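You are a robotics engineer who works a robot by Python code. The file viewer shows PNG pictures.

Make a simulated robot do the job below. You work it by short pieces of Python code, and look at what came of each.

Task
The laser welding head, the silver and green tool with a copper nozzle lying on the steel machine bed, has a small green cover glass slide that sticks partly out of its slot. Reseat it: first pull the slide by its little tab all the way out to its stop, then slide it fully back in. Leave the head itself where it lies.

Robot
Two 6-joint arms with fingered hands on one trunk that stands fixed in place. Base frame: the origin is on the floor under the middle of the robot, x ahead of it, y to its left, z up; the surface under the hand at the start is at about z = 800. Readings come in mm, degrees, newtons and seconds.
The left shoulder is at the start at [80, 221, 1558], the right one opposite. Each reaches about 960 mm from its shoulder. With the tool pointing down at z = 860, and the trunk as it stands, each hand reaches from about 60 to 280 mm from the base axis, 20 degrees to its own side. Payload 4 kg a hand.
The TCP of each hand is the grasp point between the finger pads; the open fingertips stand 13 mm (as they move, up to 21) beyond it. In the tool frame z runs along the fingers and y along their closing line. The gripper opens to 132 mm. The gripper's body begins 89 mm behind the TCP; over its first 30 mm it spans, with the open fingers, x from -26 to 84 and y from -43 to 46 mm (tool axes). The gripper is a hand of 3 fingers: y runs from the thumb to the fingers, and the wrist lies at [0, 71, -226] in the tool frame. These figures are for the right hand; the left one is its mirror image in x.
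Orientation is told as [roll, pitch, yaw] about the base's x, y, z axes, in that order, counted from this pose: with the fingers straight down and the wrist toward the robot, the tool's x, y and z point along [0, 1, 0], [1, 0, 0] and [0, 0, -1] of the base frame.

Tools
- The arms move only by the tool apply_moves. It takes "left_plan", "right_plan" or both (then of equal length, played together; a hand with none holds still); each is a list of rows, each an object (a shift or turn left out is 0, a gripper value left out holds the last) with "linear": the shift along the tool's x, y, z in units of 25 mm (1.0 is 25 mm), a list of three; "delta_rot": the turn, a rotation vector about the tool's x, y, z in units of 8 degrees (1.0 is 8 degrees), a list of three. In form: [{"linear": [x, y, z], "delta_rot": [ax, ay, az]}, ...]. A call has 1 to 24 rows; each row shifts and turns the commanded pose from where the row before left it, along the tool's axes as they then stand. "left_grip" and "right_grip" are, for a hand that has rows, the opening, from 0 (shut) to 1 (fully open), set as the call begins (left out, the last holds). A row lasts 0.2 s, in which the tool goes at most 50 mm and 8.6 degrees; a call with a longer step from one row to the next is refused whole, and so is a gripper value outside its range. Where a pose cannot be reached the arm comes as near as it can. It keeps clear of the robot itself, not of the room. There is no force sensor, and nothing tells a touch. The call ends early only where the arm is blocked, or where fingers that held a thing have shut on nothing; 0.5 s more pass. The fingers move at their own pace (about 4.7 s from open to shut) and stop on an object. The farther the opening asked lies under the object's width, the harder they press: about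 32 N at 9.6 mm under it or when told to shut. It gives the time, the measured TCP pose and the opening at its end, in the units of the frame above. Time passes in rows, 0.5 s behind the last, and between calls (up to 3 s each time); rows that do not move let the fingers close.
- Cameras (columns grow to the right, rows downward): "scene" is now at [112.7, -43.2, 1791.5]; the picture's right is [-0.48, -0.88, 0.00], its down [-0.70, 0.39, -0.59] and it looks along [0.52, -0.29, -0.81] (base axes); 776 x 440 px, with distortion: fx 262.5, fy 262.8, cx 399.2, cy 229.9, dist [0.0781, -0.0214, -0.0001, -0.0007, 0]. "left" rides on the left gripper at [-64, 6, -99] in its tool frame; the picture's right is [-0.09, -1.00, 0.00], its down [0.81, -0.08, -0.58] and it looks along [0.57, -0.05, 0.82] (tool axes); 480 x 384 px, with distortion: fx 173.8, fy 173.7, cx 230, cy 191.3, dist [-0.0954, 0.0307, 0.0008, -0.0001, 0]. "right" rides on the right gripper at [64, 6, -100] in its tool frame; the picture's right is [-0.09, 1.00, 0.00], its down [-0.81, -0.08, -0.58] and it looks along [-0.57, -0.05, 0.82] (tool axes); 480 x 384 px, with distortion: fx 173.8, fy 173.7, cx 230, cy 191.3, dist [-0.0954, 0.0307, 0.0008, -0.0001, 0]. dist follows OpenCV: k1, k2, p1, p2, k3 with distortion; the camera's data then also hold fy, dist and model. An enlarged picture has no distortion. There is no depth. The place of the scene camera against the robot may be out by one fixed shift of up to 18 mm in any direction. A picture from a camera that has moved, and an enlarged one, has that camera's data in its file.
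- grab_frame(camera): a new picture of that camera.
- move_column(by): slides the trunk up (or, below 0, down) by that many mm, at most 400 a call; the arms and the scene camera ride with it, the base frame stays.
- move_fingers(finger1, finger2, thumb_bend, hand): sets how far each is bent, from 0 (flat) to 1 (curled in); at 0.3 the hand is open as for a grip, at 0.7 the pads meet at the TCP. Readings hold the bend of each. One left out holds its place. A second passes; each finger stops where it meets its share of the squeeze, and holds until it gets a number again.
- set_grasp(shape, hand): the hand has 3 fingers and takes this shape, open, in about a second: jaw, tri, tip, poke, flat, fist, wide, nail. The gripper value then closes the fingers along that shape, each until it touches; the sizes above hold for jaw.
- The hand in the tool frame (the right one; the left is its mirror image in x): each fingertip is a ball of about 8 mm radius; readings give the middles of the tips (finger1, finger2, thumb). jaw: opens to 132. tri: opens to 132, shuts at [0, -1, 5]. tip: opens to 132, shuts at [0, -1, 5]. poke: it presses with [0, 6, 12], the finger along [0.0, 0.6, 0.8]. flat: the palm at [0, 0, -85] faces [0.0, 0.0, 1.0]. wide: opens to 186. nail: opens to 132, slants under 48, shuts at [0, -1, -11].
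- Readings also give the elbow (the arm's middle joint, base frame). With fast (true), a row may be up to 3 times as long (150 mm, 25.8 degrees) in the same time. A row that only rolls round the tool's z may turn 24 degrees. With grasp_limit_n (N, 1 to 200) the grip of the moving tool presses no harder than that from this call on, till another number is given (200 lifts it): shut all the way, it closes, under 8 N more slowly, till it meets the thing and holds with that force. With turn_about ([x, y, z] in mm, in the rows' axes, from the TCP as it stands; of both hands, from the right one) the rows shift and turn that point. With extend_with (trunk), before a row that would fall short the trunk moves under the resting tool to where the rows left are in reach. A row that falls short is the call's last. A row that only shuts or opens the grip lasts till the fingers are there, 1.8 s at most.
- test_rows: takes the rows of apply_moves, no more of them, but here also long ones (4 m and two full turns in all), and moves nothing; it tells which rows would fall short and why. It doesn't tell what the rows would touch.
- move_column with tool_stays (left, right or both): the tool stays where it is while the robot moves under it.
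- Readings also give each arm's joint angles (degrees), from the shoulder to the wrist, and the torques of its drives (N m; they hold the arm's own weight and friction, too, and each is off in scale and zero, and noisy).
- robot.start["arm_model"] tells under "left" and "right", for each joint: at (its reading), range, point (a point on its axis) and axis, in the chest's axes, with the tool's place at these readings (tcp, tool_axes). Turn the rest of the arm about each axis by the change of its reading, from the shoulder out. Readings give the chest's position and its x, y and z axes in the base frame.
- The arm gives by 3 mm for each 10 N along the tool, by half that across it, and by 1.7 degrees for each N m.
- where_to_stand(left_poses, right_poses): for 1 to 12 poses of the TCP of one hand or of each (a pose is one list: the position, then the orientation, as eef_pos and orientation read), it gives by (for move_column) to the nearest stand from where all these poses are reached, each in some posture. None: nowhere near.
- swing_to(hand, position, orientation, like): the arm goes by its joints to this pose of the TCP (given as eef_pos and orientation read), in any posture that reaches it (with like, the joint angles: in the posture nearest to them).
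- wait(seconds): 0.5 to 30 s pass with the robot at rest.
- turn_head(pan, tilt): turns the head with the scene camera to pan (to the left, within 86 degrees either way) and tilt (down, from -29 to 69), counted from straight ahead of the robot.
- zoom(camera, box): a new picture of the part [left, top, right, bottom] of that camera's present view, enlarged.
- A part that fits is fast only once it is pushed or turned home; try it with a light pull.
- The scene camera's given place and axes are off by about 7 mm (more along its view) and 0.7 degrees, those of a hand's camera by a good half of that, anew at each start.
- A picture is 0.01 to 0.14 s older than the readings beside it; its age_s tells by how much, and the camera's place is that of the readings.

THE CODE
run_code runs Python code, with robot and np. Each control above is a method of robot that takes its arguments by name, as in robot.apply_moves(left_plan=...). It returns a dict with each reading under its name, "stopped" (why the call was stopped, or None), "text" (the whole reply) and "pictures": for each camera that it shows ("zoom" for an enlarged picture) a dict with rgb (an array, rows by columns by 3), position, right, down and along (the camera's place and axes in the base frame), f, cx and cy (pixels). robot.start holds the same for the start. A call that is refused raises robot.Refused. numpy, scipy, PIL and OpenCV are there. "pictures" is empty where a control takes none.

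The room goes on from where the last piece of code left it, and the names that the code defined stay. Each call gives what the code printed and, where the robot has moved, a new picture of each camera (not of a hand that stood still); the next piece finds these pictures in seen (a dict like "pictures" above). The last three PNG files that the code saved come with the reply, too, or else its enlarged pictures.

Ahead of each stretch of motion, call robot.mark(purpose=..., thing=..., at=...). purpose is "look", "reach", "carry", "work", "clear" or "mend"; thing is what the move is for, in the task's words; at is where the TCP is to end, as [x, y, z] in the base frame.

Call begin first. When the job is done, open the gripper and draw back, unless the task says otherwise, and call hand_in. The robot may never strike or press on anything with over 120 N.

Request:
begin()

```text
The code runs in /workdir/runs/start0.
time: 0.0
left_eef_pos: [482.9, 220.3, 943.8]
left_orientation: [0.0, -28.6, 0.1]
left_finger_gap: 132.0
left_shape: jaw
left_bend: [0.3, 0.3, 0.3]
left_fingertips: [[-11.3, 74.8, 5.9], [11.7, 73.9, 4.9], [0.3, -74.5, 4.1]]
left_joint angles: [0.0, -4.2, 0.0, 99.8, 0.0, -106.9, 0.0]
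left_joint torques: [-0.17, 8.91, 0.36, 6.18, -0.04, 0.02, -0.01]
left_elbow: [88.9, 223.7, 1181.9]
right_eef_pos: [600.6, -221.4, 942.9]
right_orientation: [0.0, 0.1, 0.1]
right_finger_gap: 131.9
right_shape: jaw
right_bend: [0.3, 0.3, 0.3]
right_fingertips: [[12.0, 74.0, 5.1], [-12.9, 74.6, 5.4], [0.4, -74.5, 3.6]]
right_joint angles: [0.0, 39.1, 0.0, 36.6, 0.0, -115.6, 0.0]
right_joint torques: [0.74, 19.38, 1.08, 5.54, 0.35, -0.67, 0.19]
right_elbow: [347.2, -221.1, 1290.8]
trunk travel left (down, up): [-811.0, 29.0]
chest position: [5.2, 0.3, 1557.3]
chest axes: [[1.0, 0.0, -0.0026], [0.0, 1.0, 0.0], [0.0026, 0.0, 1.0]]
head pan, tilt: [-28.9, 53.5]
at 0 s; pictures: scene, right, left
```

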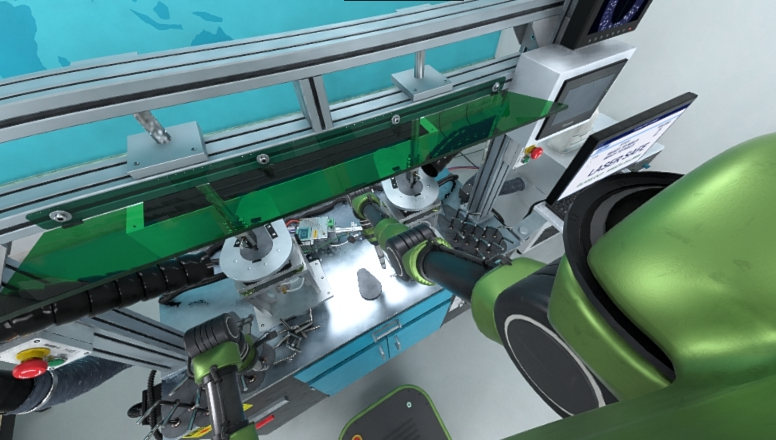

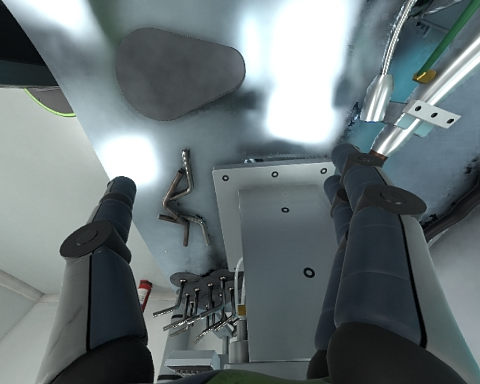

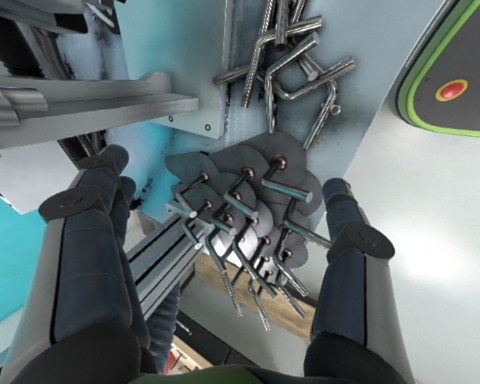

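```python
from PIL import Image
import numpy as np
print(robot.start.keys())
print(robot.start['arm_model'])
z=robot.zoom(camera='scene',box=[270,180,410,280])
p=z['pictures']['zoom']
print({k:v for k,v in p.items() if k!='rgb'},p['rgb'].shape)
z2=robot.zoom(camera='scene',box=[290,205,360,255])
z3=robot.zoom(camera='right',box=[320,0,480,180])
for c,pp in robot.start['pictures'].items(): print(c,{k:v for k,v in pp.items() if k!='rgb'})
```

```text
dict_keys(['stopped', 'text', 'time', 'left_eef_pos', 'left_orientation', 'left_finger_gap', 'left_shape', 'left_bend', 'left_fingertips', 'left_joint angles', 'left_joint torques', 'left_elbow', 'right_eef_pos', 'right_orientation', 'right_finger_gap', 'right_shape', 'right_bend', 'right_fingertips', 'right_joint angles', 'right_joint torques', 'right_elbow', 'trunk travel left (down, up)', 'chest position', 'chest axes', 'head pan, tilt', 'pictures', 'arm_model'])
{'left': {'at': [0.0, -4.24, 0.0, 99.84, 0.0, -106.87, 0.0], 'range': [[-107.0, 107.0], [-66.0, 124.0], [0.0, 0.0], [2.0, 147.0], [-164.0, 164.0], [-115.0, 115.0], [-172.0, 172.0]], 'point': [[75.7, 220.9, 103.9], [75.9, 220.9, 0.3], [67.9, 220.9, -111.9], [87.1, 220.9, -376.4], [199.8, 220.9, -403.2], [431.2, 220.9, -379.9], [417.7, 220.9, -448.6]], 'axis': [[-0.0026, 0.0, 1.0], [0.0, -1.0, 0.0], [0.0, 0.0, 0.0], [0.0, -1.0, 0.0], [-0.995, 0.0, -0.1003], [0.0, -1.0, 0.0], [0.1927, 0.0, 0.9813]], 'slides': [False, False, False, False, False, False, False], 'tcp': [478.2, 220.9, -611.6], 'tool_axes': [[0.0, 1.0, 0.0], [0.8756, 0.0, 0.4831], [0.4831, 0.0, -0.8756]]}, 'right': {'at': [0.0, 39.1, 0.0, 36.62, 0.0, -115.64, 0.0], 'range': [[-107.0, 107.0], [-66.0, 124.0], [0.0, 0.0], [2.0, 147.0], [-164.0, 164.0], [-115.0, 115.0], [-172.0, 172.0]], 'point': [[75.7, -220.8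, 104.0], [75.9, -220.8, 0.3], [147.1, -220.8, -86.8], [342.6, -220.8, -266.0], [439.4, -220.8, -329.6], [665.0, -220.8, -386.3], [620.2, -220.8, -440.1]], 'axis': [[0.0026, 0.0, -1.0], [0.0, -1.0, 0.0], [0.0, 0.0, 0.0], [0.0, -1.0, 0.0], [0.9697, 0.0, -0.2441], [0.0, -1.0, 0.0], [-0.6398, 0.0, -0.7686]], 'slides': [False, False, False, False, False, False, False], 'tcp': [595.2, -220.8, -612.2], 'tool_axes': [[0.0, 1.0, 0.0], [1.0, 0.0, 0.0039], [0.0039, 0.0, -1.0]]}}
{'position': array([ 112.7,  -43.2, 1791.5]), 'right': array([-0.484 , -0.8751,  0.0012]), 'down': array([-0.7048,  0.389 , -0.5933]), 'along': array([ 0.5187, -0.288 , -0.805 ]), 'f': 1166.1, 'cx': 645.7, 'cy': 220.6, 'age_s': 0.044} (443, 776, 3)
scene {'position': array([ 112.7,  -43.2, 1791.5]), 'right': array([-0.484 , -0.8751,  0.0012]), 'down': array([-0.7048,  0.389 , -0.5933]), 'along': array([ 0.5187, -0.288 , -0.805 ]), 'f': 262.5, 'cx': 399.2, 'cy': 229.9, 'fy': 262.8, 'dist': array([ 0.0781, -0.0214, -0.0001, -0.0007,  0.    ]), 'model': 'radial', 'age_s': 0.044}
right {'position': array([ 605.8, -157.8, 1041.4]), 'right': array([ 0.9956, -0.0933, -0.0021]), 'down': array([-0.0751, -0.8144,  0.5754]), 'along': array([-0.0554, -0.5728, -0.8178]), 'f': 173.8, 'cx': 230.0, 'cy': 191.3, 'fy': 173.7, 'dist': array([-0.0954,  0.0307,  0.0008, -0.0001,  0.    ]), 'model': 'radial', 'age_s': 0.015}
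left {'position': array([ 441.4,  156.6, 1034.3]), 'right': array([-0.8738, -0.093 , -0.4774]), 'down': array([-0.3428,  0.8139,  0.4691]), 'along': array([ 0.345 ,  0.5735, -0.7431]), 'f': 173.8, 'cx': 230.0, 'cy': 191.3, 'fy': 173.7, 'dist': array([-0.0954,  0.0307,  0.0008, -0.0001,  0.    ]), 'model': 'radial', 'age_s': 0.02}
at 0 s; pictures: 002_zoom.png, 003_zoom.png, 004_zoom.png
```

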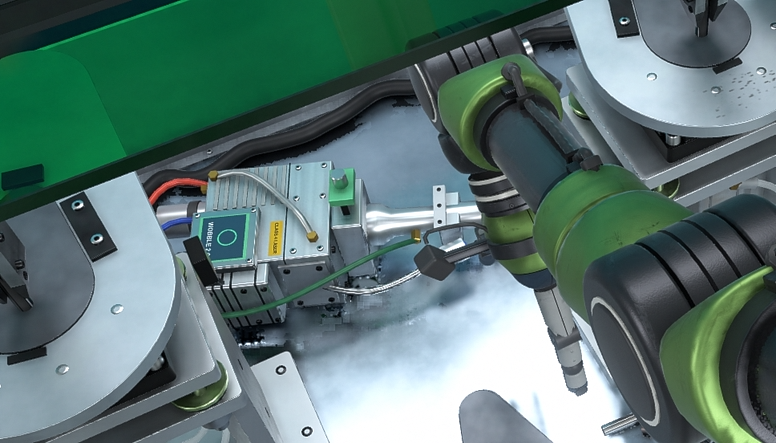

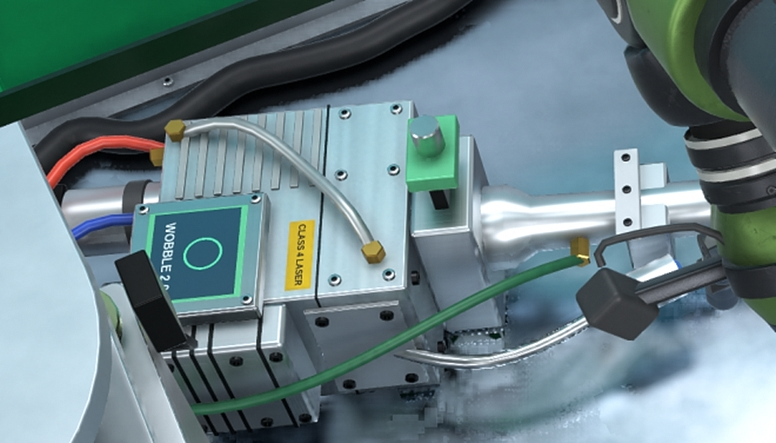

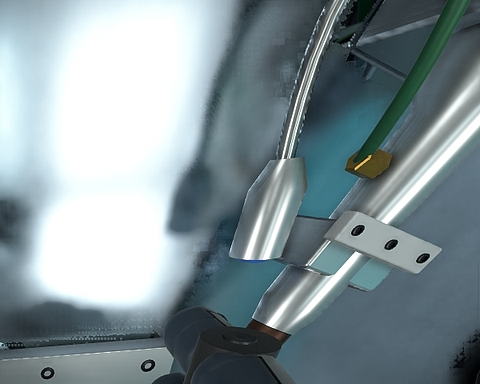

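```python
z=robot.zoom(camera='scene',box=[318,210,346,238])
p=z['pictures']['zoom']; Z1=p
print({k:v for k,v in p.items() if k!='rgb'},p['rgb'].shape)
z=robot.zoom(camera='scene',box=[200,100,520,340])
p=z['pictures']['zoom']; Z2=p
print({k:v for k,v in p.items() if k!='rgb'},p['rgb'].shape)
```

```text
{'position': array([ 112.7,  -43.2, 1791.5]), 'right': array([-0.484 , -0.8751,  0.0012]), 'down': array([-0.7048,  0.389 , -0.5933]), 'along': array([ 0.5187, -0.288 , -0.805 ]), 'f': 4174.4, 'cx': 1449.9, 'cy': 314.7, 'age_s': 0.044} (443, 776, 3)
{'position': array([ 112.7,  -43.2, 1791.5]), 'right': array([-0.484 , -0.8751,  0.0012]), 'down': array([-0.7048,  0.389 , -0.5933]), 'along': array([ 0.5187, -0.288 , -0.805 ]), 'f': 492.6, 'cx': 456.4, 'cy': 238.9, 'age_s': 0.044} (443, 776, 3)
at 0 s; pictures: 005_zoom.png, 006_zoom.png
```

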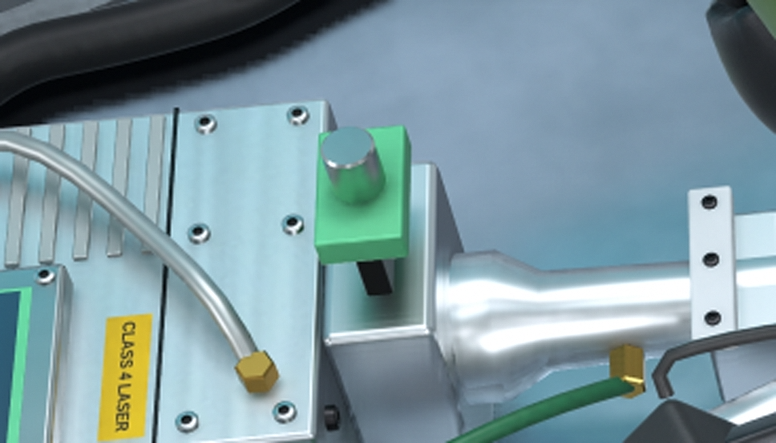

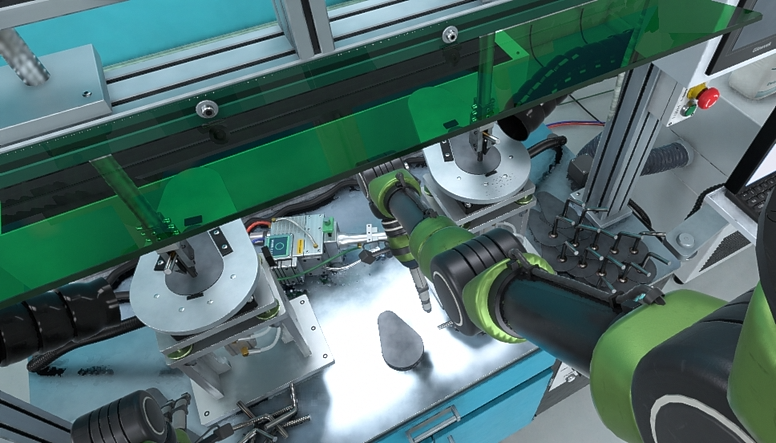

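```python
import cv2
def ray(p,u,v):
    if 'dist' in p:
        K=np.array([[p['f'],0,p['cx']],[0,p.get('fy',p['f']),p['cy']],[0,0,1]])
        x,y=cv2.undistortPointsIter(np.array([[[u,v]]],float),K,np.array(p['dist']),None,None,(3,100,1e-9))[0,0]
    else:
        x,y=(u-p['cx'])/p['f'],(v-p['cy'])/p['f']
    d=np.array(p['along'])+x*np.array(p['right'])+y*np.array(p['down'])
    return np.array(p['position'],float),d/np.linalg.norm(d)
def atz(p,u,v,z):
    o,d=ray(p,u,v); return o+d*(z-o[2])/d[2]
def tri(*rs):
    A=np.zeros((3,3));b=np.zeros(3)
    for o,d in rs:
        M=np.eye(3)-np.outer(d,d);A+=M;b+=M@o
    x=np.linalg.solve(A,b)
    return x,[round(float(np.linalg.norm(np.cross(x-o,d))),1) for o,d in rs]
def proj(p,X):
    q=np.array(X,float)-p['position']; c=np.array([q@p['right'],q@p['down'],q@p['along']])
    x,y=c[0]/c[2],c[1]/c[2]
    if 'dist' in p:
        k1,k2,p1,p2,k3=p['dist'];r2=x*x+y*y;s=1+k1*r2+k2*r2*r2+k3*r2**3
        x,y=x*s+2*p1*x*y+p2*(r2+2*x*x),y*s+p1*(r2+2*y*y)+2*p2*x*y
    return np.array([p['cx']+p['f']*x,p['cy']+p.get('fy',p['f'])*y])
np.set_printoptions(precision=1,suppress=True)
ZR=z3['pictures']['zoom']
for a,b in [((712,317),(357,230)),((711,260),(390,244)),((710,202),(423,258)),((627,380),(366,163))]:
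    print(tri(ray(Z1,*a),ray(ZR,*b)))
for zz in (860,880,900,920,940):
    print(zz,atz(Z1,348,146,zz),[atz(Z1,*a,zz) for a in [(318,130),(408,126),(406,240),(315,247)]])
S0=robot.start['pictures']['scene'];R0=robot.start['pictures']['right'];L0=robot.start['pictures']['left']
Image.fromarray(S0['rgb']).resize((1552,880),Image.LANCZOS).save('s0.png')
```

```text
(array([ 857.9, -211.2,  796.3]), [3.6, 3.6])
(array([ 862. , -216.1,  816.1]), [4.0, 4.0])
(array([ 872.1, -222.2,  828.5]), [4.3, 4.3])
(array([ 873.7, -181. ,  763.5]), [0.2, 0.2])
860 [ 917.4 -129.9  860. ] [array([ 927.1, -124.4,  860. ]), array([ 916. , -147.5,  860. ]), array([ 877.4, -132.4,  860. ]), array([ 887.3, -109.2,  860. ])]
880 [ 900.1 -128.   880. ] [array([ 909.6, -122.7,  880. ]), array([ 898.8, -145.3,  880. ]), array([ 860.9, -130.5,  880. ]), array([ 870.7, -107.8,  880. ])]
900 [ 882.8 -126.2  900. ] [array([ 892.1, -120.9,  900. ]), array([ 881.5, -143. ,  900. ]), array([ 844.5, -128.6,  900. ]), array([ 854.1, -106.4,  900. ])]
920 [ 865.5 -124.3  920. ] [array([ 874.6, -119.2,  920. ]), array([ 864.3, -140.8,  920. ]), array([ 828.1, -126.7,  920. ]), array([ 837.4, -105. ,  920. ])]
940 [ 848.2 -122.5  940. ] [array([ 857.1, -117.4,  940. ]), array([ 847. , -138.5,  940. ]), array([ 811.7, -124.8,  940. ]), array([ 820.8, -103.5,  940. ])]
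at 0 s; pictures: s0.png
```

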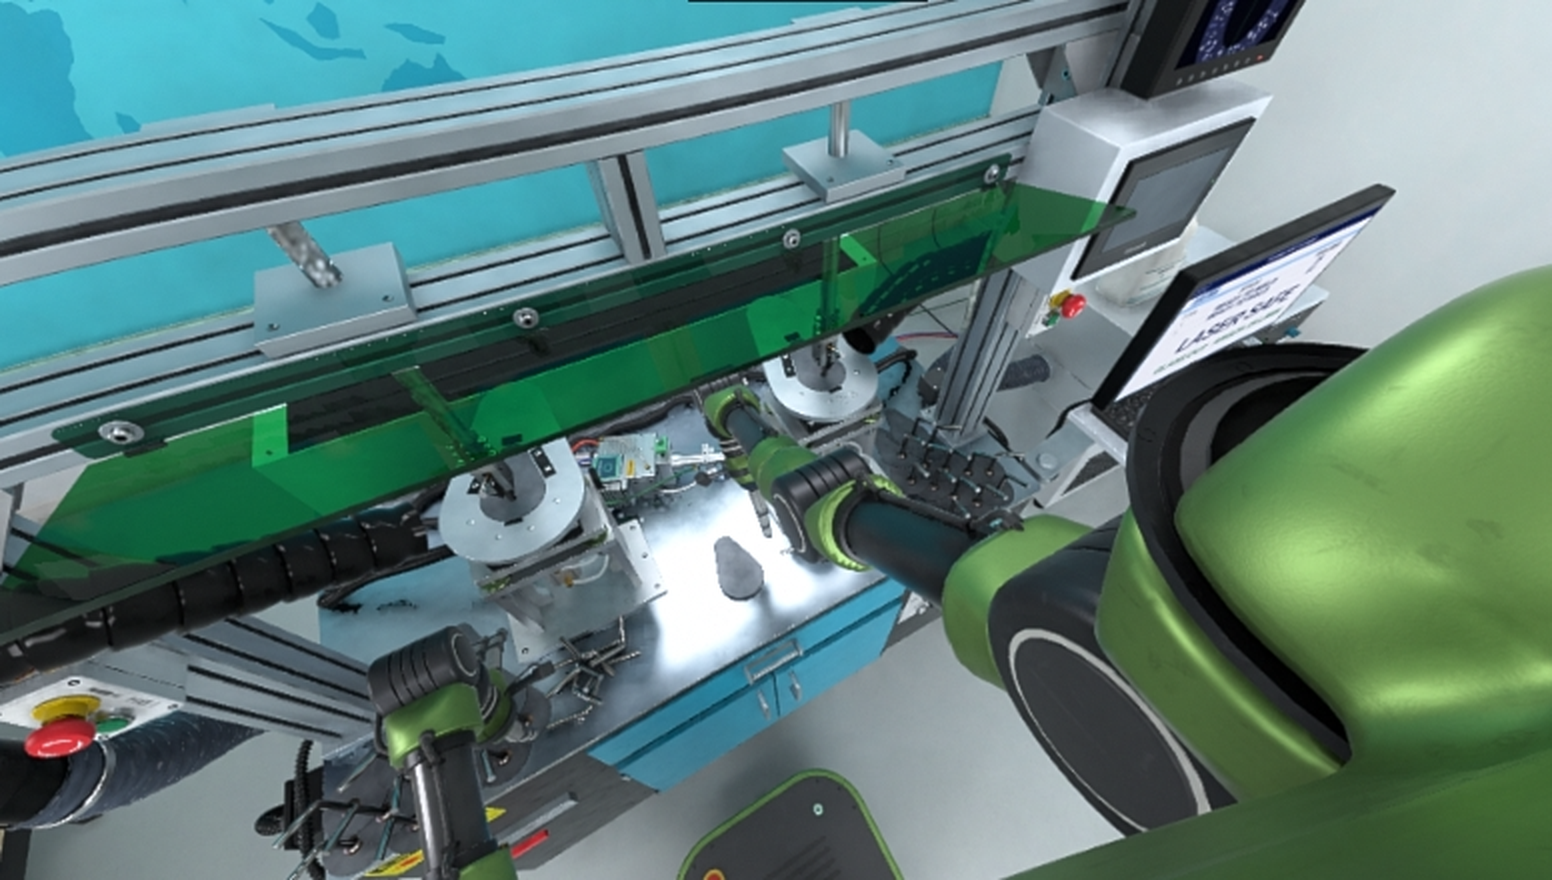

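```python
for zz in (800,820,840,860,880,900):
    a=atz(Z1,712,317,zz);b=atz(Z1,710,202,zz);c=atz(ZR,357,230,zz);d=atz(ZR,423,258,zz)
    print(zz,a,b,c,d,round(np.linalg.norm(a-b),1),round(np.linalg.norm(c-d),1))
z=robot.zoom(camera='scene',box=[335,230,435,310]);Z3=z['pictures']['zoom']
z=robot.zoom(camera='right',box=[90,0,340,200]);ZR2=z['pictures']['zoom']
z=robot.zoom(camera='scene',box=[200,170,360,330]);Z4=z['pictures']['zoom']
for pitch in (0,-15,-30,-45,-60):
    for yaw in (0,-20,70):
        r=robot.where_to_stand(right_poses=[[860,-125,920,0,pitch,yaw],[860,-125,970,0,pitch,yaw]])
        print(pitch,yaw,r['text'])
```

```text
800 [ 856. -207.  800.] [ 896.1 -223.4  800. ] [ 853.1 -213.8  800. ] [ 905.9 -235.4  800. ] 43.3 57.0
820 [ 841.  -203.7  820. ] [ 880.2 -219.7  820. ] [ 832.6 -209.2  820. ] [ 881.1 -228.9  820. ] 42.4 52.3
840 [ 826.  -200.4  840. ] [ 864.4 -216.1  840. ] [ 812.1 -204.5  840. ] [ 856.2 -222.5  840. ] 41.5 47.6
860 [ 811.  -197.1  860. ] [ 848.6 -212.4  860. ] [ 791.7 -199.9  860. ] [ 831.3 -216.1  860. ] 40.7 42.9
880 [ 796.  -193.8  880. ] [ 832.8 -208.8  880. ] [ 771.2 -195.2  880. ] [ 806.5 -209.7  880. ] 39.8 38.1
900 [ 781.  -190.5  900. ] [ 817.  -205.2  900. ] [ 750.7 -190.6  900. ] [ 781.6 -203.2  900. ] 38.9 33.4
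0 0 by: None
0 -20 by: None
0 70 by: None
-15 0 by: None
-15 -20 by: None
-15 70 by: None
-30 0 by: None
-30 -20 by: None
-30 70 by: None
-45 0 by: -400.0
-45 -20 by: None
-45 70 by: None
-60 0 by: -400.0
-60 -20 by: -400.0
-60 70 by: None
at 0 s; pictures: scene, 007_zoom.png, 008_zoom.png, 009_zoom.png
```

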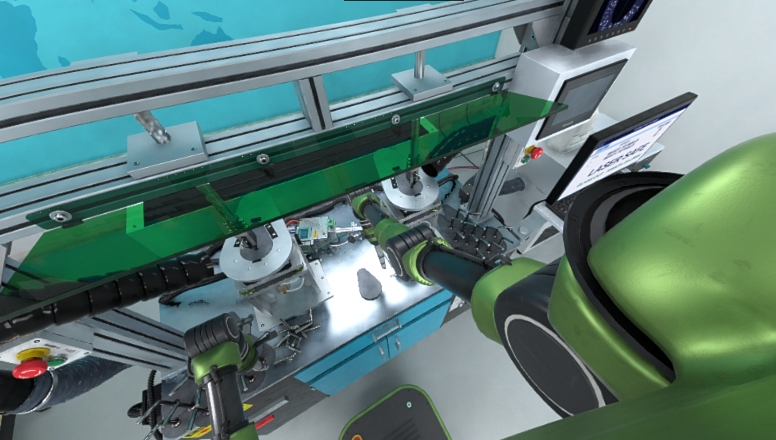

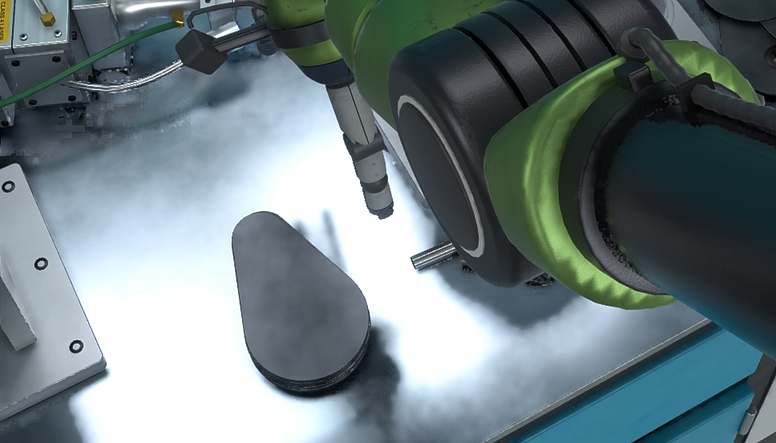

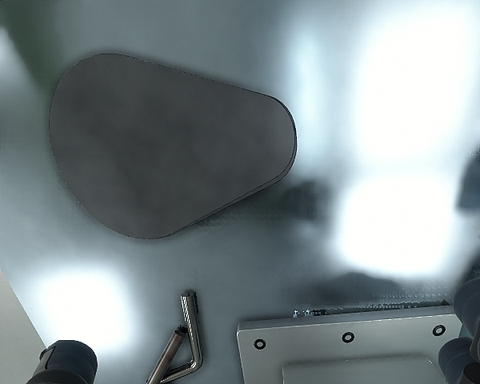

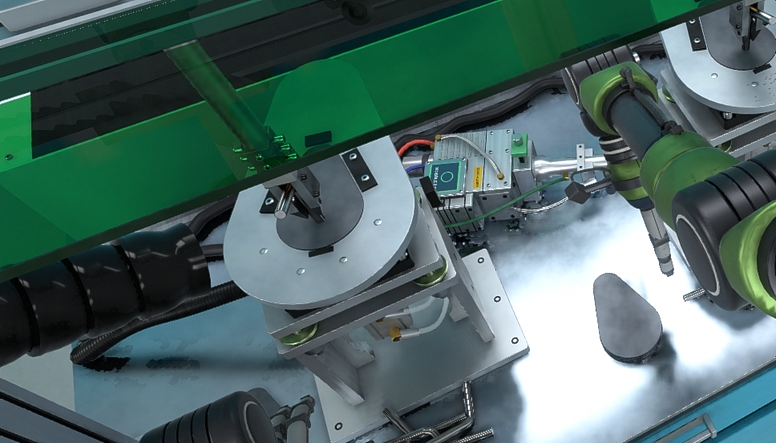

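```python
z=robot.zoom(camera='scene',box=[400,40,640,260]);Z5=z['pictures']['zoom']
z=robot.zoom(camera='scene',box=[0,190,330,440]);Z6=z['pictures']['zoom']
print('bed edge',atz(Z3,490,441,800),atz(Z3,708,322,800),atz(S0,295,374,800),atz(L0,345,180,800),atz(L0,400,60,800),atz(R0,78,120,800),atz(R0,160,270,800))
print('post R',atz(S0,478,222,800))
print('left plate',atz(Z3,105,368,808),atz(Z3,20,165,808))
print('right plate',atz(R0,213,165,808),atz(R0,332,160,808),atz(R0,228,265,808))
```

```text
bed edge [ 413.3 -229.4  800. ] [ 413.2 -410.6  800. ] [404.4 183.2 800. ] [391.9 253.  800. ] [398.6 129.3 800. ] [ 390.1 -186.2  800. ] [ 383.4 -560.9  800. ]
post R [ 610.8 -749.6  800. ]
left plate [587.3 -16.4 808. ] [773.9 -17.5 808. ]
right plate [ 569.3 -271.2  808. ] [ 747.7 -278.   808. ] [ 565.1 -535.8  808. ]
at 0 s; pictures: 026_zoom.png, 027_zoom.png
```

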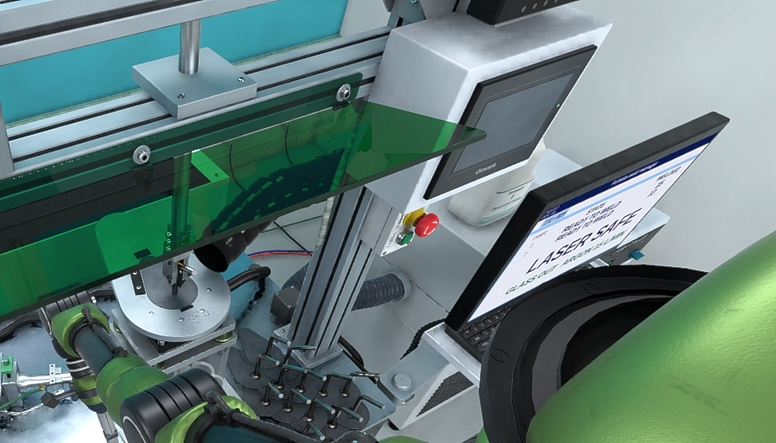

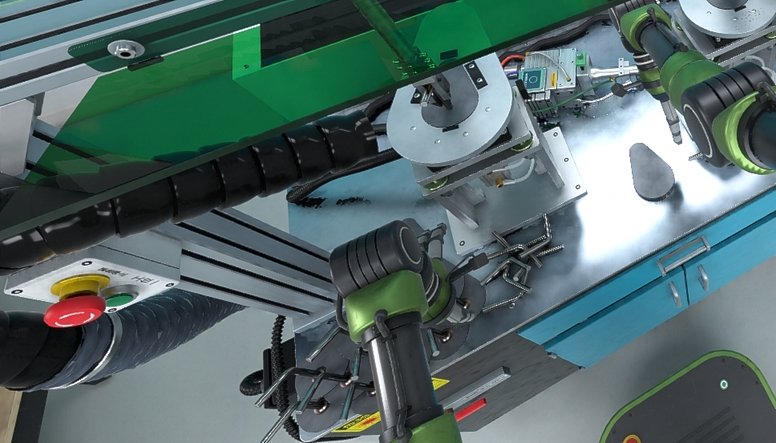

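```python
def atx(p,u,v,x):
    o,d=ray(p,u,v); return o+d*(x-o[0])/d[0]
def aty(p,u,v,y):
    o,d=ray(p,u,v); return o+d*(y-o[1])/d[1]
print('post base',atz(Z5,310,358,800),atz(Z5,290,340,800),atz(Z5,335,345,800))
for x in (560,590,620):
    a=atx(Z5,362,98,x); print(x,'hinge',a,'tip',aty(Z5,486,133,a[1]),'bolt',atx(Z5,143,154,x),atx(Z6,124,49,x),'beam low',atx(Z5,100,185,x), 'edge', atx(S0,340,197,x))
print('left disc',[atz(Z4,*a,zz) for zz in (1000,1050,1100) for a in [(320,215),(415,200)]])
print('right disc',[atz(Z5,*a,zz) for zz in (1000,1050,1100) for a in [(178,290),(125,305)]])
from scipy.spatial.transform import Rotation as Rot
from scipy.optimize import least_squares
AM=robot.start['arm_model']
R0m=np.array([[0,1,0],[1,0,0],[0,0,-1.]]).T
def ori2R(o): return Rot.from_euler('xyz',o,degrees=True).as_matrix()@R0m
def R2ori(R): return Rot.from_matrix(R@R0m.T).as_euler('xyz',degrees=True)
def fk(hand,q,chest):
    m=AM[hand];R=np.eye(3);t=np.zeros(3);pts=[]
    for i in range(7):
        p=np.array(m['point'][i]);a=np.array(m['axis'][i])
        pts.append(R@p+t)
        if np.linalg.norm(a)<.5: continue
        Ri=Rot.from_rotvec(a/np.linalg.norm(a)*np.radians(q[i]-m['at'][i])).as_matrix()
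        t=R@(p-Ri@p)+t;R=R@Ri
    C=np.array(robot.start['chest axes']).T
    return C@(R@np.array(m['tcp'])+t)+chest, C@R@np.array(m['tool_axes']).T, [C@p+chest for p in pts]
CH=np.array(robot.start['chest position'])
print(fk('right',robot.start['right_joint angles'],CH)[:2])
def ik(hand,P,R,chest,q0):
    idx=[0,1,3,4,5,6];rg=np.array(AM[hand]['range'])[idx]
    def f(x):
        q=np.zeros(7);q[idx]=x;p,r,_=fk(hand,q,chest)
        return np.r_[p-P,300*Rot.from_matrix(r@R.T).as_rotvec()]
    s=least_squares(f,np.clip(np.array(q0,float)[idx],rg[:,0]+.01,rg[:,1]-.01),bounds=(rg[:,0],rg[:,1]))
    q=np.zeros(7);q[idx]=s.x
    return q,np.linalg.norm(s.fun)
```

```text
post base [ 625.5 -759.1  800. ] [ 692.3 -752.3  800. ] [ 628.  -836.4  800. ]
560 hinge [ 560.  -579.9 1471.5] tip [ 399.6 -579.9 1506.7] bolt [ 560.  -284.6 1485.7] [ 560.   251.7 1486. ] beam low [ 560.  -235.  1466.4] edge [ 560.  -130.9 1333.9]
590 hinge [ 590.  -615.9 1450. ] tip [ 418.8 -615.9 1487.6] bolt [ 590.  -300.8 1465.2] [ 590.   271.5 1465.5] beam low [ 590.  -247.8 1444.6] edge [ 590.  -136.8 1303.3]
620 hinge [ 620.  -651.9 1428.6] tip [ 438.1 -651.9 1468.5] bolt [ 620.  -317.  1444.7] [ 620.   291.3 1445. ] beam low [ 620.  -260.7 1422.8] edge [ 620.  -142.7 1272.6]
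left disc [array([ 795.8,  147.3, 1000. ]), array([ 760.,   35., 1000.]), array([ 752.7,  135.3, 1050. ]), array([ 719.2,   30. , 1050. ]), array([ 709.5,  123.2, 1100. ]), array([ 678.3,   25.1, 1100. ])]
right disc [array([ 795.2, -491. , 1000. ]), array([ 810. , -375.7, 1000. ]), array([ 752.1, -462.7, 1050. ]), array([ 765.9, -354.7, 1050. ]), array([ 709. , -434.4, 1100. ]), array([ 721.9, -333.7, 1100. ])]
(array([ 598.8, -220.5,  943.4]), array([[ 0.,  1.,  0.],
       [ 1.,  0.,  0.],
       [ 0.,  0., -1.]]))
at 0 s; pictures: none, as the robot has not moved
```

```python
def Rg(yaw,tilt): return Rot.from_euler('y',-tilt,degrees=True).as_matrix()@ori2R([0,0,yaw])
P=np.array([848,-125,915.])
for dz in (-200,-300,-380):
  print('dz',dz)
  for tilt in (0,5,10,15):
    out=[]
    for yaw in (-170,-150,-130,-110,-90,110,130,150,170):
        R=Rg(yaw,tilt)
        w=P+R@np.array([0,71,-226.]); d=np.linalg.norm(w-(CH+np.array([75.9,-220.8,dz])))
        out.append(int(d))
    print(tilt,out)
for yaw in (-170,-150,-130,-110,130,150,170):
  for tilt in (0,8):
    q,e=ik('right',P,Rg(yaw,tilt),CH+[0,0,-350],[5,70,25,30,0,-60,-yaw])
    q2,e2=ik('right',P,Rg(yaw,tilt),CH+[0,0,-350],[5,70,25,30,0,-60,yaw])
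    print(yaw,tilt,q,round(e,1),q2,round(e2,1))
```

```text
dz -200
0 [734, 740, 754, 774, 797, 790, 767, 749, 737]
5 [718, 723, 736, 756, 778, 772, 750, 732, 721]
10 [703, 708, 720, 739, 760, 756, 735, 717, 706]
15 [690, 694, 706, 723, 743, 740, 720, 704, 693]
dz -300
0 [711, 717, 731, 752, 776, 768, 745, 726, 714]
5 [693, 699, 713, 733, 756, 750, 727, 709, 697]
10 [676, 682, 695, 715, 737, 732, 710, 692, 680]
15 [661, 666, 679, 697, 719, 715, 694, 676, 665]
dz -380
0 [702, 708, 723, 744, 768, 760, 737, 718, 706]
5 [684, 689, 704, 724, 748, 742, 718, 699, 687]
10 [666, 671, 685, 705, 729, 723, 700, 681, 669]
15 [649, 654, 667, 687, 710, 705, 683, 664, 652]
-170 0 [ -5.9  69.3   0.   31.9   5.6 -61.8 172. ] 18.1 [  -9.2   83.5    0.     2.    -7.4  -46.5 -172. ] 39.5
-170 8 [ -6.1  58.5   0.   52.    4.7 -62.7 172. ] 18.2 [  -9.7   59.6    0.    49.3   -7.6  -61.3 -172. ] 45.9
-150 0 [ -4.9  69.9   0.   30.9  17.6 -64.6 152.5] 0.0 [ -13.1   82.3    0.     2.   -13.6  -43.7 -172. ] 130.3
-150 8 [ -5.1  59.6   0.   50.   16.7 -65.5 152.8] 0.0 [ -13.4   81.2    0.     2.   -17.3  -37.1 -172. ] 124.2
-130 0 [ -3.3  78.9   0.   12.1  31.2 -64.3 126.3] 3.8 [ -16.9   79.8    0.     2.   -22.   -38.  -172. ] 219.5
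-130 8 [ -3.4  63.5   0.   42.5  29.2 -70.8 130.3] 0.0 [ -17.    77.9    0.     2.   -28.   -30.1 -172. ] 205.9
-110 0 [ -2.3  78.9   0.   12.1  37.8 -74.5 107.2] 20.1 [ -19.6   74.2    0.     2.   -36.3  -24.8 -172. ] 302.7
-110 8 [ -2.3  71.8   0.   25.9  37.5 -75.7 107.3] 0.0 [ -17.9   71.     0.     2.   -45.8  -12.9 -172. ] 279.7
130 0 [ -11.7   78.9    0.    12.1  -36.4  -71.4 -112.4] 15.0 [  4.9  76.4   0.    2.   31.  -30.2 172. ] 279.7
130 8 [ -12.2   68.8    0.    31.7  -37.8  -74.6 -113.8] 0.0 [  3.9  73.6   0.    2.   38.  -19.2 172. ] 263.1
150 0 [ -10.5   77.7    0.    14.6  -28.   -62.8 -133.1] 0.0 [  1.6  80.7   0.    2.   19.2 -40.1 172. ] 194.0
150 8 [ -11.    62.2    0.    44.9  -28.2  -68.9 -136.5] 0.0 [  1.6  79.2   0.    2.   22.9 -32.4 172. ] 186.3
170 0 [  -8.8   68.7    0.    33.3  -13.3  -64.2 -159.5] 0.0 [ -2.2  82.8   0.    2.   11.7 -44.7 172. ] 103.9
170 8 [  -9.2   59.     0.    51.1  -14.6  -64.3 -159.5] 0.0 [ -2.3  81.9   0.    2.   13.  -38.2 172. ] 104.1
at 0 s; pictures: none, as the robot has not moved
```

```python
def rows_from(P0,R0_,poses):
    rows=[];P=np.array(P0,float);R=R0_
    for Pn,Rn in poses:
        rows.append({'linear':[float(v) for v in R.T@(Pn-P)/25],'delta_rot':[float(v) for v in np.degrees(Rot.from_matrix(R.T@Rn).as_rotvec())/8]})
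        P,R=Pn,Rn
    return rows
def ease(n,k=2):
    w=np.minimum(1,np.minimum(np.arange(1,n+1),np.arange(n,0,-1))/(k+0.0));return np.cumsum(w)/w.sum()
st=robot.start
PR=np.array(st['right_eef_pos']);RR=ori2R(st['right_orientation'])
PL=np.array(st['left_eef_pos']);RL=ori2R(st['left_orientation'])
wv=np.array([0,71,-226.])
Pe=np.array([742,-150,995.]);Re=ori2R([0,0,165])
W0=PR+RR@wv;W1=Pe+Re@wv
ss=ease(21)
rp=[];lp=[]
for s in ss:
    R=ori2R([0,0,165*s]);rp.append((W0+(W1-W0)*s-R@wv,R))
    lp.append((PL+np.array([-215*s,0,45*np.sin(s*np.pi/2)]),RL))
rrows=rows_from(PR,RR,rp);lrows=rows_from(PL,RL,lp)
print(robot.test_rows(right_plan=rrows,left_plan=lrows)['text'])
q=st['right_joint angles'];ql=st['left_joint angles']
for (a,b),(c,d) in list(zip(rp,lp))[::4]:
    q,e=ik('right',a,b,CH,q);ql,el=ik('left',c,d,CH,ql);print(a,q,round(e,1),ql,round(el,1))
print(fk('left',ql,CH)[2][3])
for dz in (-110,-220,-330):
    q,e=ik('right',Pe,Re,CH+[0,0,dz],q);print(dz,q,round(e,1),fk('right',q,CH+[0,0,dz])[2][3])
for zz in (890,920,970):
    q,e=ik('right',np.array([848,-125,zz]),Re,CH+[0,0,-330],q);print(zz,q,round(e,1),fk('right',q,CH+[0,0,-330])[2][3])
print(robot.where_to_stand(right_poses=[[848,-125,895,0,0,165],[848,-125,970,0,0,165]])['text'])
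print('cabinet',[atx(Z6,*a,400) for a in [(505,372),(480,405),(690,252)]])
```

```text
every row is in reach
left fingertips at the last pose, as now bent (base frame): [[334.0, 209.0, 1021.0], [334.0, 233.0, 1021.0], [203.0, 221.0, 950.0]]
right fingertips at the last pose, as now bent (base frame): [[666.0, -142.0, 991.0], [672.0, -119.0, 991.0], [813.0, -169.0, 992.0]]
[ 601.2 -224.1  944.1] [  -0.1   39.9    0.    35.2   -2.8 -115.    -4.3] 0.0 [  -0.2   -4.8    0.   100.6    0.1 -107.2    0.3] 0.0
[ 615.7 -244.   954.5] [  -1.9   38.9    0.    39.   -23.4 -110.6  -37.1] 0.0 [  -0.2  -11.3    0.   109.2    0.1 -109.2    0.3] 0.0
[ 648.5 -249.9  965. ] [ -3.6  38.3   0.   41.9 -36.4 -96.9 -65.6] 0.0 [  -0.2  -17.9    0.   116.7    0.1 -110.2    0.3] 0.0
[ 689.  -234.4  975.4] [ -5.3  38.    0.   44.2 -40.4 -79.  -90.9] 0.0 [  -0.3  -24.7    0.   123.1    0.1 -109.8    0.4] 0.0
[ 724.4 -196.5  985.9] [  -7.    38.     0.    46.   -34.7  -61.1 -118.2] 0.0 [  -0.3  -31.8    0.   128.2    0.1 -107.8    0.4] 0.0
[ 742. -150.  995.] [  -8.5   38.1    0.    47.3  -19.7  -49.5 -148.5] 0.0 [  -0.4  -38.3    0.   131.5    0.1 -104.6    0.5] 0.0
[-121.5  222.6 1239.6]
-110 [  -8.5   37.5    0.    66.8  -16.1  -67.5 -155.3] 0.0 [ 336.7 -182.2 1173.1]
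-220 [  -8.5   42.6    0.    76.5  -15.   -81.8 -159.4] 0.0 [ 360.  -178.7 1087.4]
-330 [  -8.5   51.5    0.    79.8  -14.9  -93.5 -162.5] 0.0 [ 394.7 -173.5 1023.7]
890 [  -9.2   69.2    0.    24.8  -18.2  -57.9 -151.1] 0.0 [ 440.4 -162.  1129.8]
920 [  -9.2   69.2    0.    29.7  -17.3  -62.6 -152.8] 0.0 [ 440.5 -162.  1130. ]
970 [  -9.2   71.5    0.    33.5  -16.5  -68.3 -154.7] 0.0 [ 443.9 -161.4 1144.2]
by: None
cabinet [array([400. , 280.9, 599.5]), array([400. , 389.4, 448.3]), array([ 400. , -162.9,  710.6])]
at 0 s; pictures: scene
```

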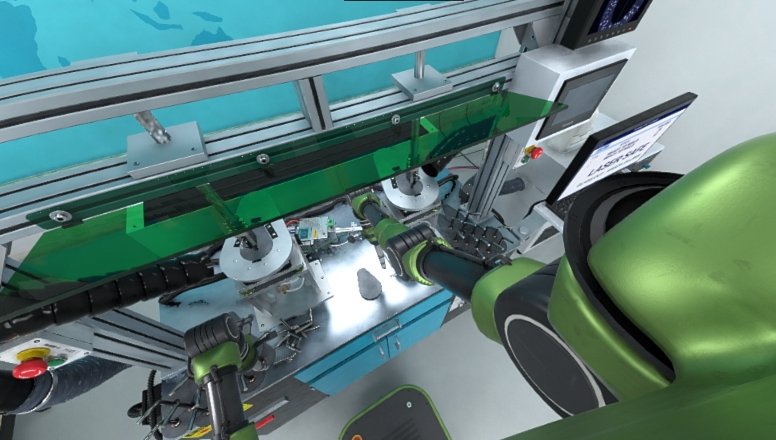

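```python
for x in (800,820,835,850):
    out=[]
    for yaw,tilt in ((165,0),(165,6),(165,12),(-160,0),(-160,6)):
        o=list(map(float,R2ori(Rg(yaw,tilt))))
        out.append(robot.where_to_stand(right_poses=[[x,-125,920]+o])['text'])
    print(x,out)
tp=[rp[6],rp[13],rp[-1],(np.array([848,-125,920.]),Re)]
print(robot.test_rows(right_plan=rows_from(PR,RR,tp))['text'])
```

```text
800 ['by: -400.0', 'by: -400.0', 'by: -400.0', 'by: -400.0', 'by: -400.0']
820 ['by: -400.0', 'by: -400.0', 'by: -400.0', 'by: -400.0', 'by: -400.0']
835 ['by: None', 'by: -400.0', 'by: -400.0', 'by: None', 'by: -400.0']
850 ['by: None', 'by: None', 'by: -400.0', 'by: None', 'by: -400.0']
right hand would fall short: row 4 (row 4: the arm is stretched; short by 97.0 mm and 0.0 degrees; the last pose is in reach with the trunk moved by -300.0 mm; with extend_with the robot looks for a place from which the rows are in reach)
right fingertips at the last pose, as now bent (base frame): [[772.0, -117.0, 916.0], [778.0, -94.0, 916.0], [919.0, -144.0, 917.0]]
at 0 s; pictures: scene
```

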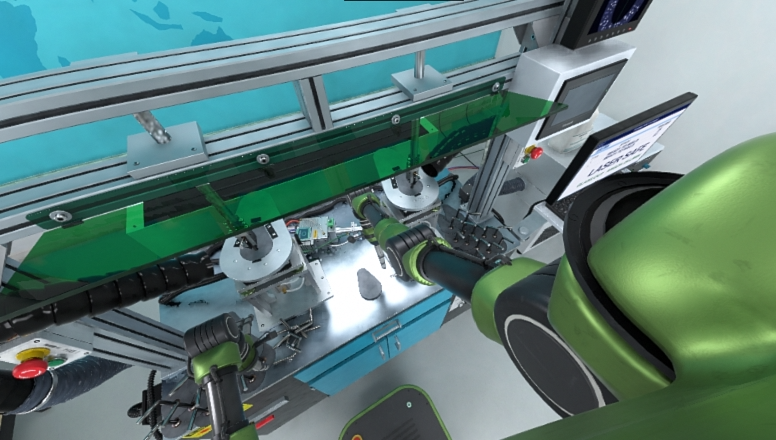

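```python
print('right station wall',atz(R0,238,188,808),atz(R0,322,184,808))
rp=[]
for s in ss:
    R=ori2R([0,0,165*s]);p=W0+(W1-W0)*s-R@wv
    p[1]=PR[1]+(Pe[1]-PR[1])*(0.4*s+0.6*np.sin(s*np.pi/2))
    rp.append((p,R))
rrows=rows_from(PR,RR,rp)
t=robot.test_rows(right_plan=rrows,left_plan=lrows)['text'];print(t)
if t.startswith('every row'):
    robot.mark(purpose='reach',thing='tab of the cover glass slide',at=[742,-150,995])
    r=robot.apply_moves(right_plan=rrows,left_plan=lrows,right_grip=0.33)
    print(r['text']);A1=r['pictures']
    ZA=robot.zoom(camera='right',box=[40,20,280,212])['pictures']['zoom']
```

```text
right station wall [ 603.5 -316.   808. ] [ 741.  -320.5  808. ]
every row is in reach
left fingertips at the last pose, as now bent (base frame): [[334.0, 209.0, 1021.0], [334.0, 233.0, 1021.0], [203.0, 221.0, 950.0]]
right fingertips at the last pose, as now bent (base frame): [[666.0, -142.0, 991.0], [672.0, -119.0, 991.0], [813.0, -169.0, 992.0]]
time: 5.7
left_eef_pos: [268.0, 221.5, 989.3]
left_orientation: [0.0, -28.6, 0.0]
left_finger_gap: 132.0
left_shape: jaw
left_bend: [0.3, 0.3, 0.3]
left_fingertips: [[-11.3, 74.8, 5.9], [11.7, 73.9, 4.9], [0.3, -74.5, 4.1]]
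left_joint angles: [-0.2, -38.4, 0.0, 131.7, 0.0, -104.6, 0.2]
left_joint torques: [-0.31, -4.52, 0.19, 6.29, -0.04, -0.07, -0.04]
left_elbow: [-123.4, 223.0, 1241.5]
right_eef_pos: [740.6, -149.6, 995.7]
right_orientation: [0.0, 0.0, 164.9]
right_finger_gap: 42.3
right_shape: jaw
right_bend: [0.57, 0.57, 0.57]
right_fingertips: [[11.3, 30.0, 4.9], [-12.2, 29.9, 5.4], [-0.5, -30.5, 4.4]]
right_joint angles: [-8.7, 37.2, 0.0, 48.8, -19.9, -50.1, -148.3]
right_joint torques: [0.62, 20.04, 0.88, 6.92, 0.22, 0.37, 0.12]
right_elbow: [333.2, -183.1, 1281.5]
left joints allow a turn about the tool's z of: [170.0, -20.0]
right joints allow a turn about the tool's z of: [40.0, -10.0]
trunk travel left (down, up): [-811.0, 29.0]
chest position: [2.7, 1.1, 1557.9]
chest axes: [[1.0, 0.0, -0.0017], [0.0, 1.0, -0.0002], [0.0017, 0.0002, 1.0]]
head pan, tilt: [-28.9, 53.5]
at 6 s; pictures: scene, right, left, 055_zoom.png
```

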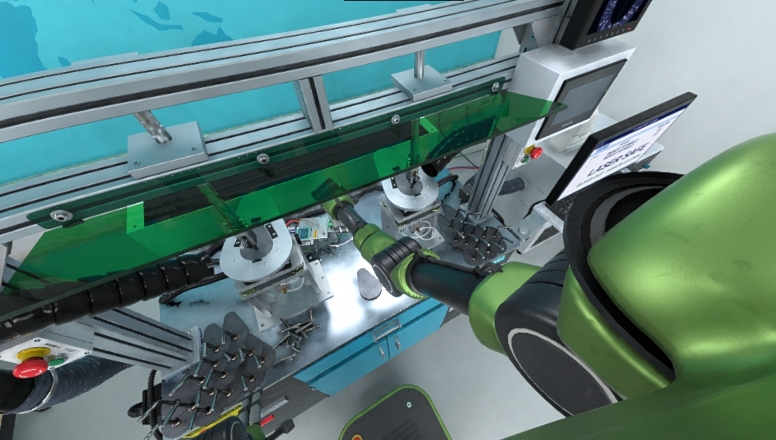

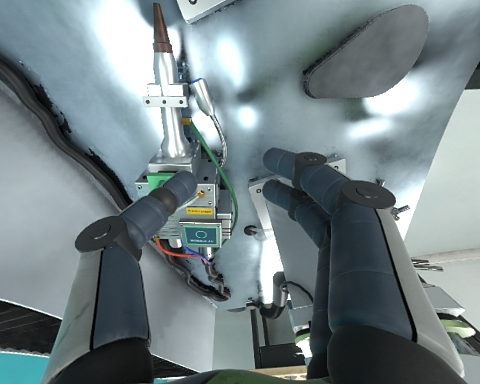

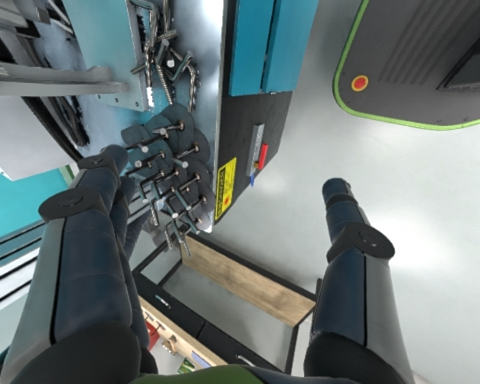

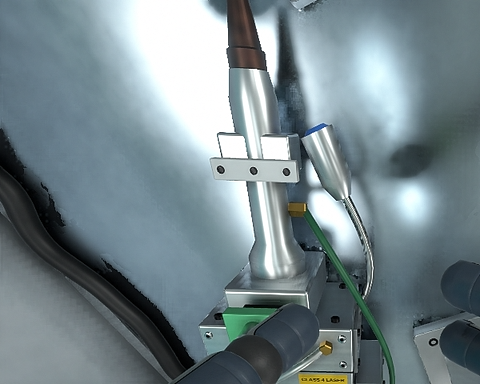

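```python
ZA2=robot.zoom(camera='right',box=[125,140,235,228])['pictures']['zoom']
Image.fromarray(ZA2['rgb']).resize((1440,1152),Image.LANCZOS).save('a2.png')
for s,a,b in [((712,317),(357,230),(287,173)),((711,260),(390,244),(253.5,171.5)),((710,202),(423,258),(220.5,170))]:
    X,e=tri(ray(ZR,*a),ray(ZA,*b));print(X,e,proj(Z1,X)-s)
print(A1['left']['position'],atz(A1['left'],221,100,800),atz(A1['left'],216,220,800),atx(A1['left'],262,125,380),atx(A1['left'],268,146,370),atz(A1['left'],335,105,300))
```

```text
[ 782.3 -200.6  867.9] [2.8, 2.8] [49.3 52.2]
[ 801.7 -208.6  867. ] [3.0, 3.0] [49.1 49.4]
[ 820.2 -216.3  867.8] [3.1, 3.1] [49.2 48.1]
Traceback (most recent call last):
  File "code11", line 6, in <module>
    print(A1['left']['position'],atz(A1['left'],221,100,800),atz(A1['left'],216,220,800),atx(A1['left'],262,125,380),atx(A1['left'],268,146,370),atz(A1['left'],335,105,300))
          ~~^^^^^^^^
KeyError: 'left'
at 6 s; pictures: a2.png
```

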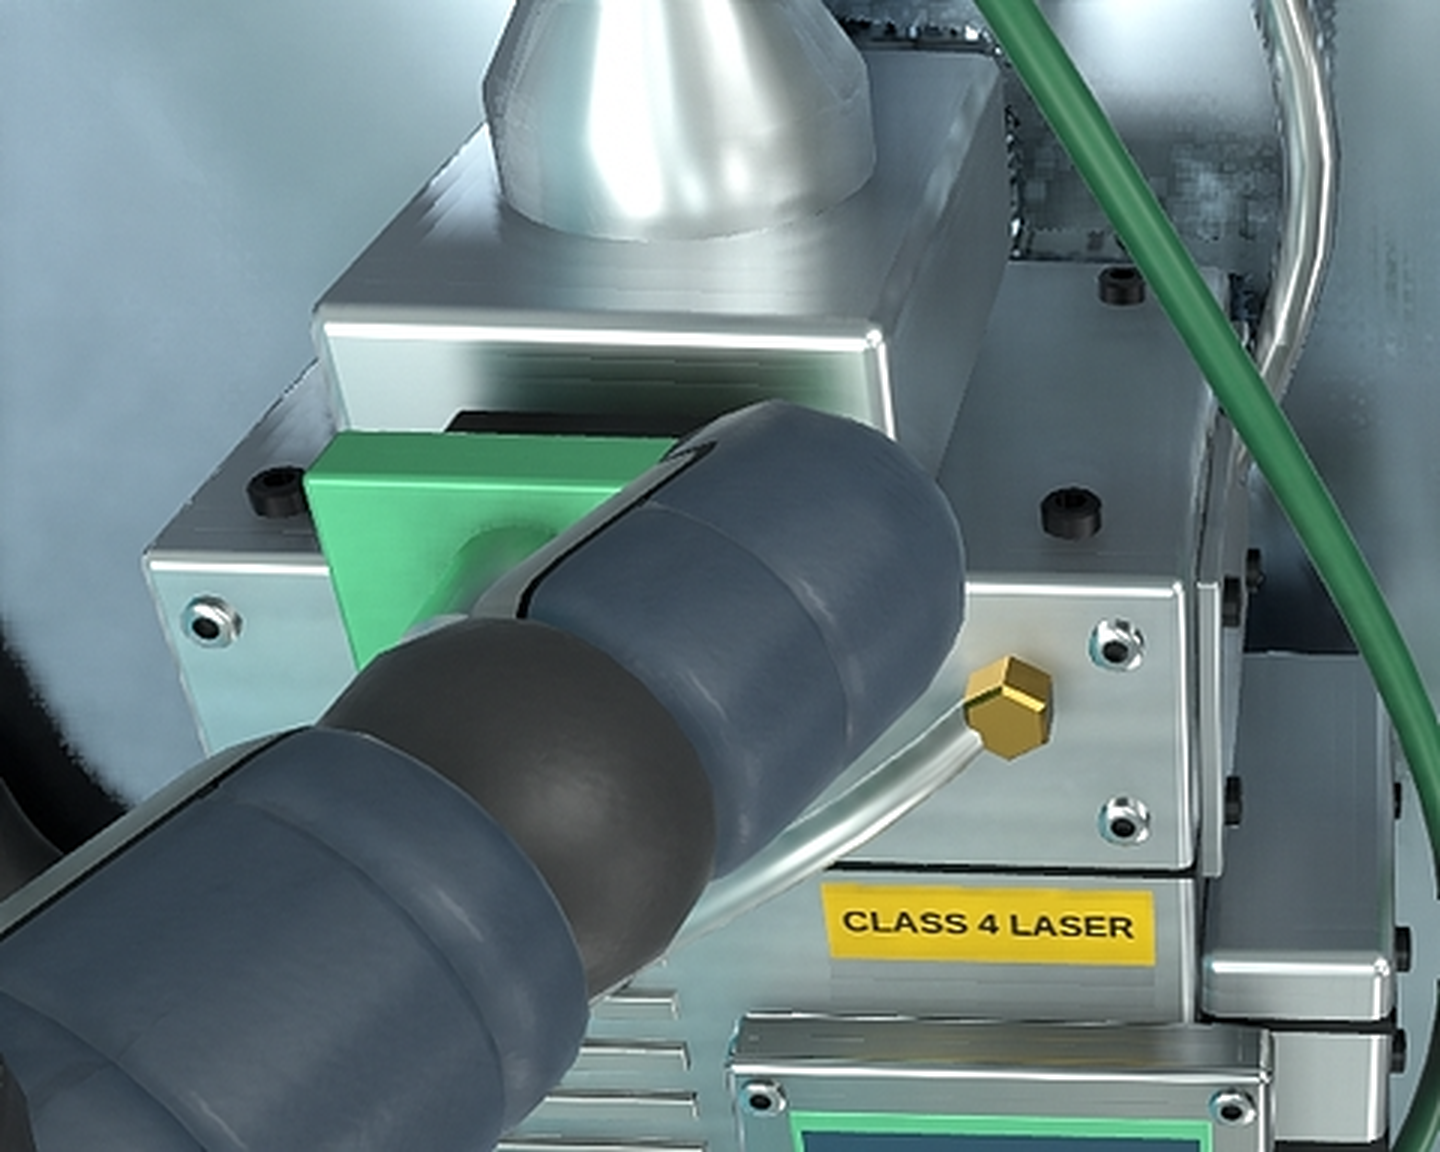

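```python
A1=dict(seen)
print(A1['left']['position'],atz(A1['left'],221,100,800),atz(A1['left'],216,220,800),atx(A1['left'],262,125,380),atx(A1['left'],268,146,370),atz(A1['left'],335,105,300))
Z1c=dict(Z1);Z1c['cx']=Z1['cx']-49;Z1c['cy']=Z1['cy']-50
for n,s,b in [('screw far',(297,115),(208,624)),('screw near',(284,411),(1115,648)),('screw near2',(187,422),(1122,824)),('cap corner',(408,126),(305,476)),('holder far',(434,163),(318,322)),('holder near',(430,333),(880,338)),('brass',(255,368),(1009,725))]:
    print(n,tri(ray(Z1c,*s),ray(ZA2,b[0]/3,b[1]/3)))
for zz in (915,925,935): print(atz(Z1c,348,146,zz))
```

```text
[ 227.3  156.8 1080.4] [393.1 196.2 800. ] [387.5 475.7 800. ] [380.  273.  584.7] [370.  356.2 503.8] [206.5 208.7 300. ]
screw far (array([ 893.2, -125.1,  881.4]), [0.4, 0.4])
screw near (array([795. , -87.5, 886.5]), [0.6, 0.6])
screw near2 (array([804.6, -63.9, 886.4]), [0.2, 0.2])
cap corner (array([ 850.3, -147.3,  909.8]), [0.1, 0.1])
holder far (array([ 859.1, -152.5,  880.3]), [0.2, 0.2])
holder near (array([ 803. , -130.5,  883. ]), [0.5, 0.5])
brass (array([808.6, -85.2, 891.2]), [0.2, 0.2])
[ 847.3 -130.3  915. ]
[ 839.  -129.3  925. ]
[ 830.6 -128.3  935. ]
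at 6 s; pictures: none, as the robot has not moved
```

```python
robot.mark(purpose='reach',thing='tab of the cover glass slide',at=[741,-150,996])
r=robot.move_column(by=-340,tool_stays='right');print(r['text'])
sc=robot.grab_frame(camera='scene')['pictures']['scene']
def zoom_at(cam,X,w,pic=None):
    pic=pic or robot.grab_frame(camera=cam)['pictures'][cam]
    u,v=proj(pic,X);H,W=pic['rgb'].shape[:2];h=w*H/W
    l=int(np.clip(u-w/2,0,W-w));t=int(np.clip(v-h/2,0,H-h))
    return robot.zoom(camera=cam,box=[l,t,int(l+w),int(t+h)])['pictures']['zoom']
ZB=zoom_at('scene',[845,-129,905],70,sc)
ZB2=zoom_at('scene',[800,-140,1080],300,sc)
```

```text
time: 11.3
left_eef_pos: [267.9, 221.0, 650.9]
left_orientation: [0.0, -28.6, 0.0]
left_finger_gap: 132.0
left_shape: jaw
left_bend: [0.3, 0.3, 0.3]
left_fingertips: [[-11.3, 74.8, 5.9], [11.7, 73.9, 4.9], [0.3, -74.5, 4.1]]
left_joint angles: [-0.2, -38.4, 0.0, 131.8, 0.0, -104.7, 0.2]
left_joint torques: [-0.11, -3.76, 0.07, 6.46, -0.02, -0.12, -0.05]
left_elbow: [-121.0, 219.0, 900.4]
right_eef_pos: [738.3, -148.9, 995.8]
right_orientation: [-0.1, 0.0, 164.9]
right_finger_gap: 42.3
right_shape: jaw
right_bend: [0.57, 0.57, 0.57]
right_fingertips: [[11.3, 30.0, 4.9], [-12.2, 29.9, 5.4], [-0.5, -30.5, 4.4]]
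right_joint angles: [-8.8, 52.0, 0.0, 80.9, -15.2, -95.1, -162.7]
right_joint torques: [0.48, 22.93, 1.08, 5.58, 0.13, 0.35, 0.12]
right_elbow: [395.5, -169.8, 1017.7]
trunk travel left (down, up): [-471.0, 369.0]
chest position: [3.5, 0.4, 1217.9]
chest axes: [[1.0, 0.0, -0.0019], [0.0, 1.0, -0.0003], [0.0019, 0.0003, 1.0]]
head pan, tilt: [-28.9, 53.5]
at 11 s; pictures: scene, left, 060_zoom.png, 061_zoom.png
```

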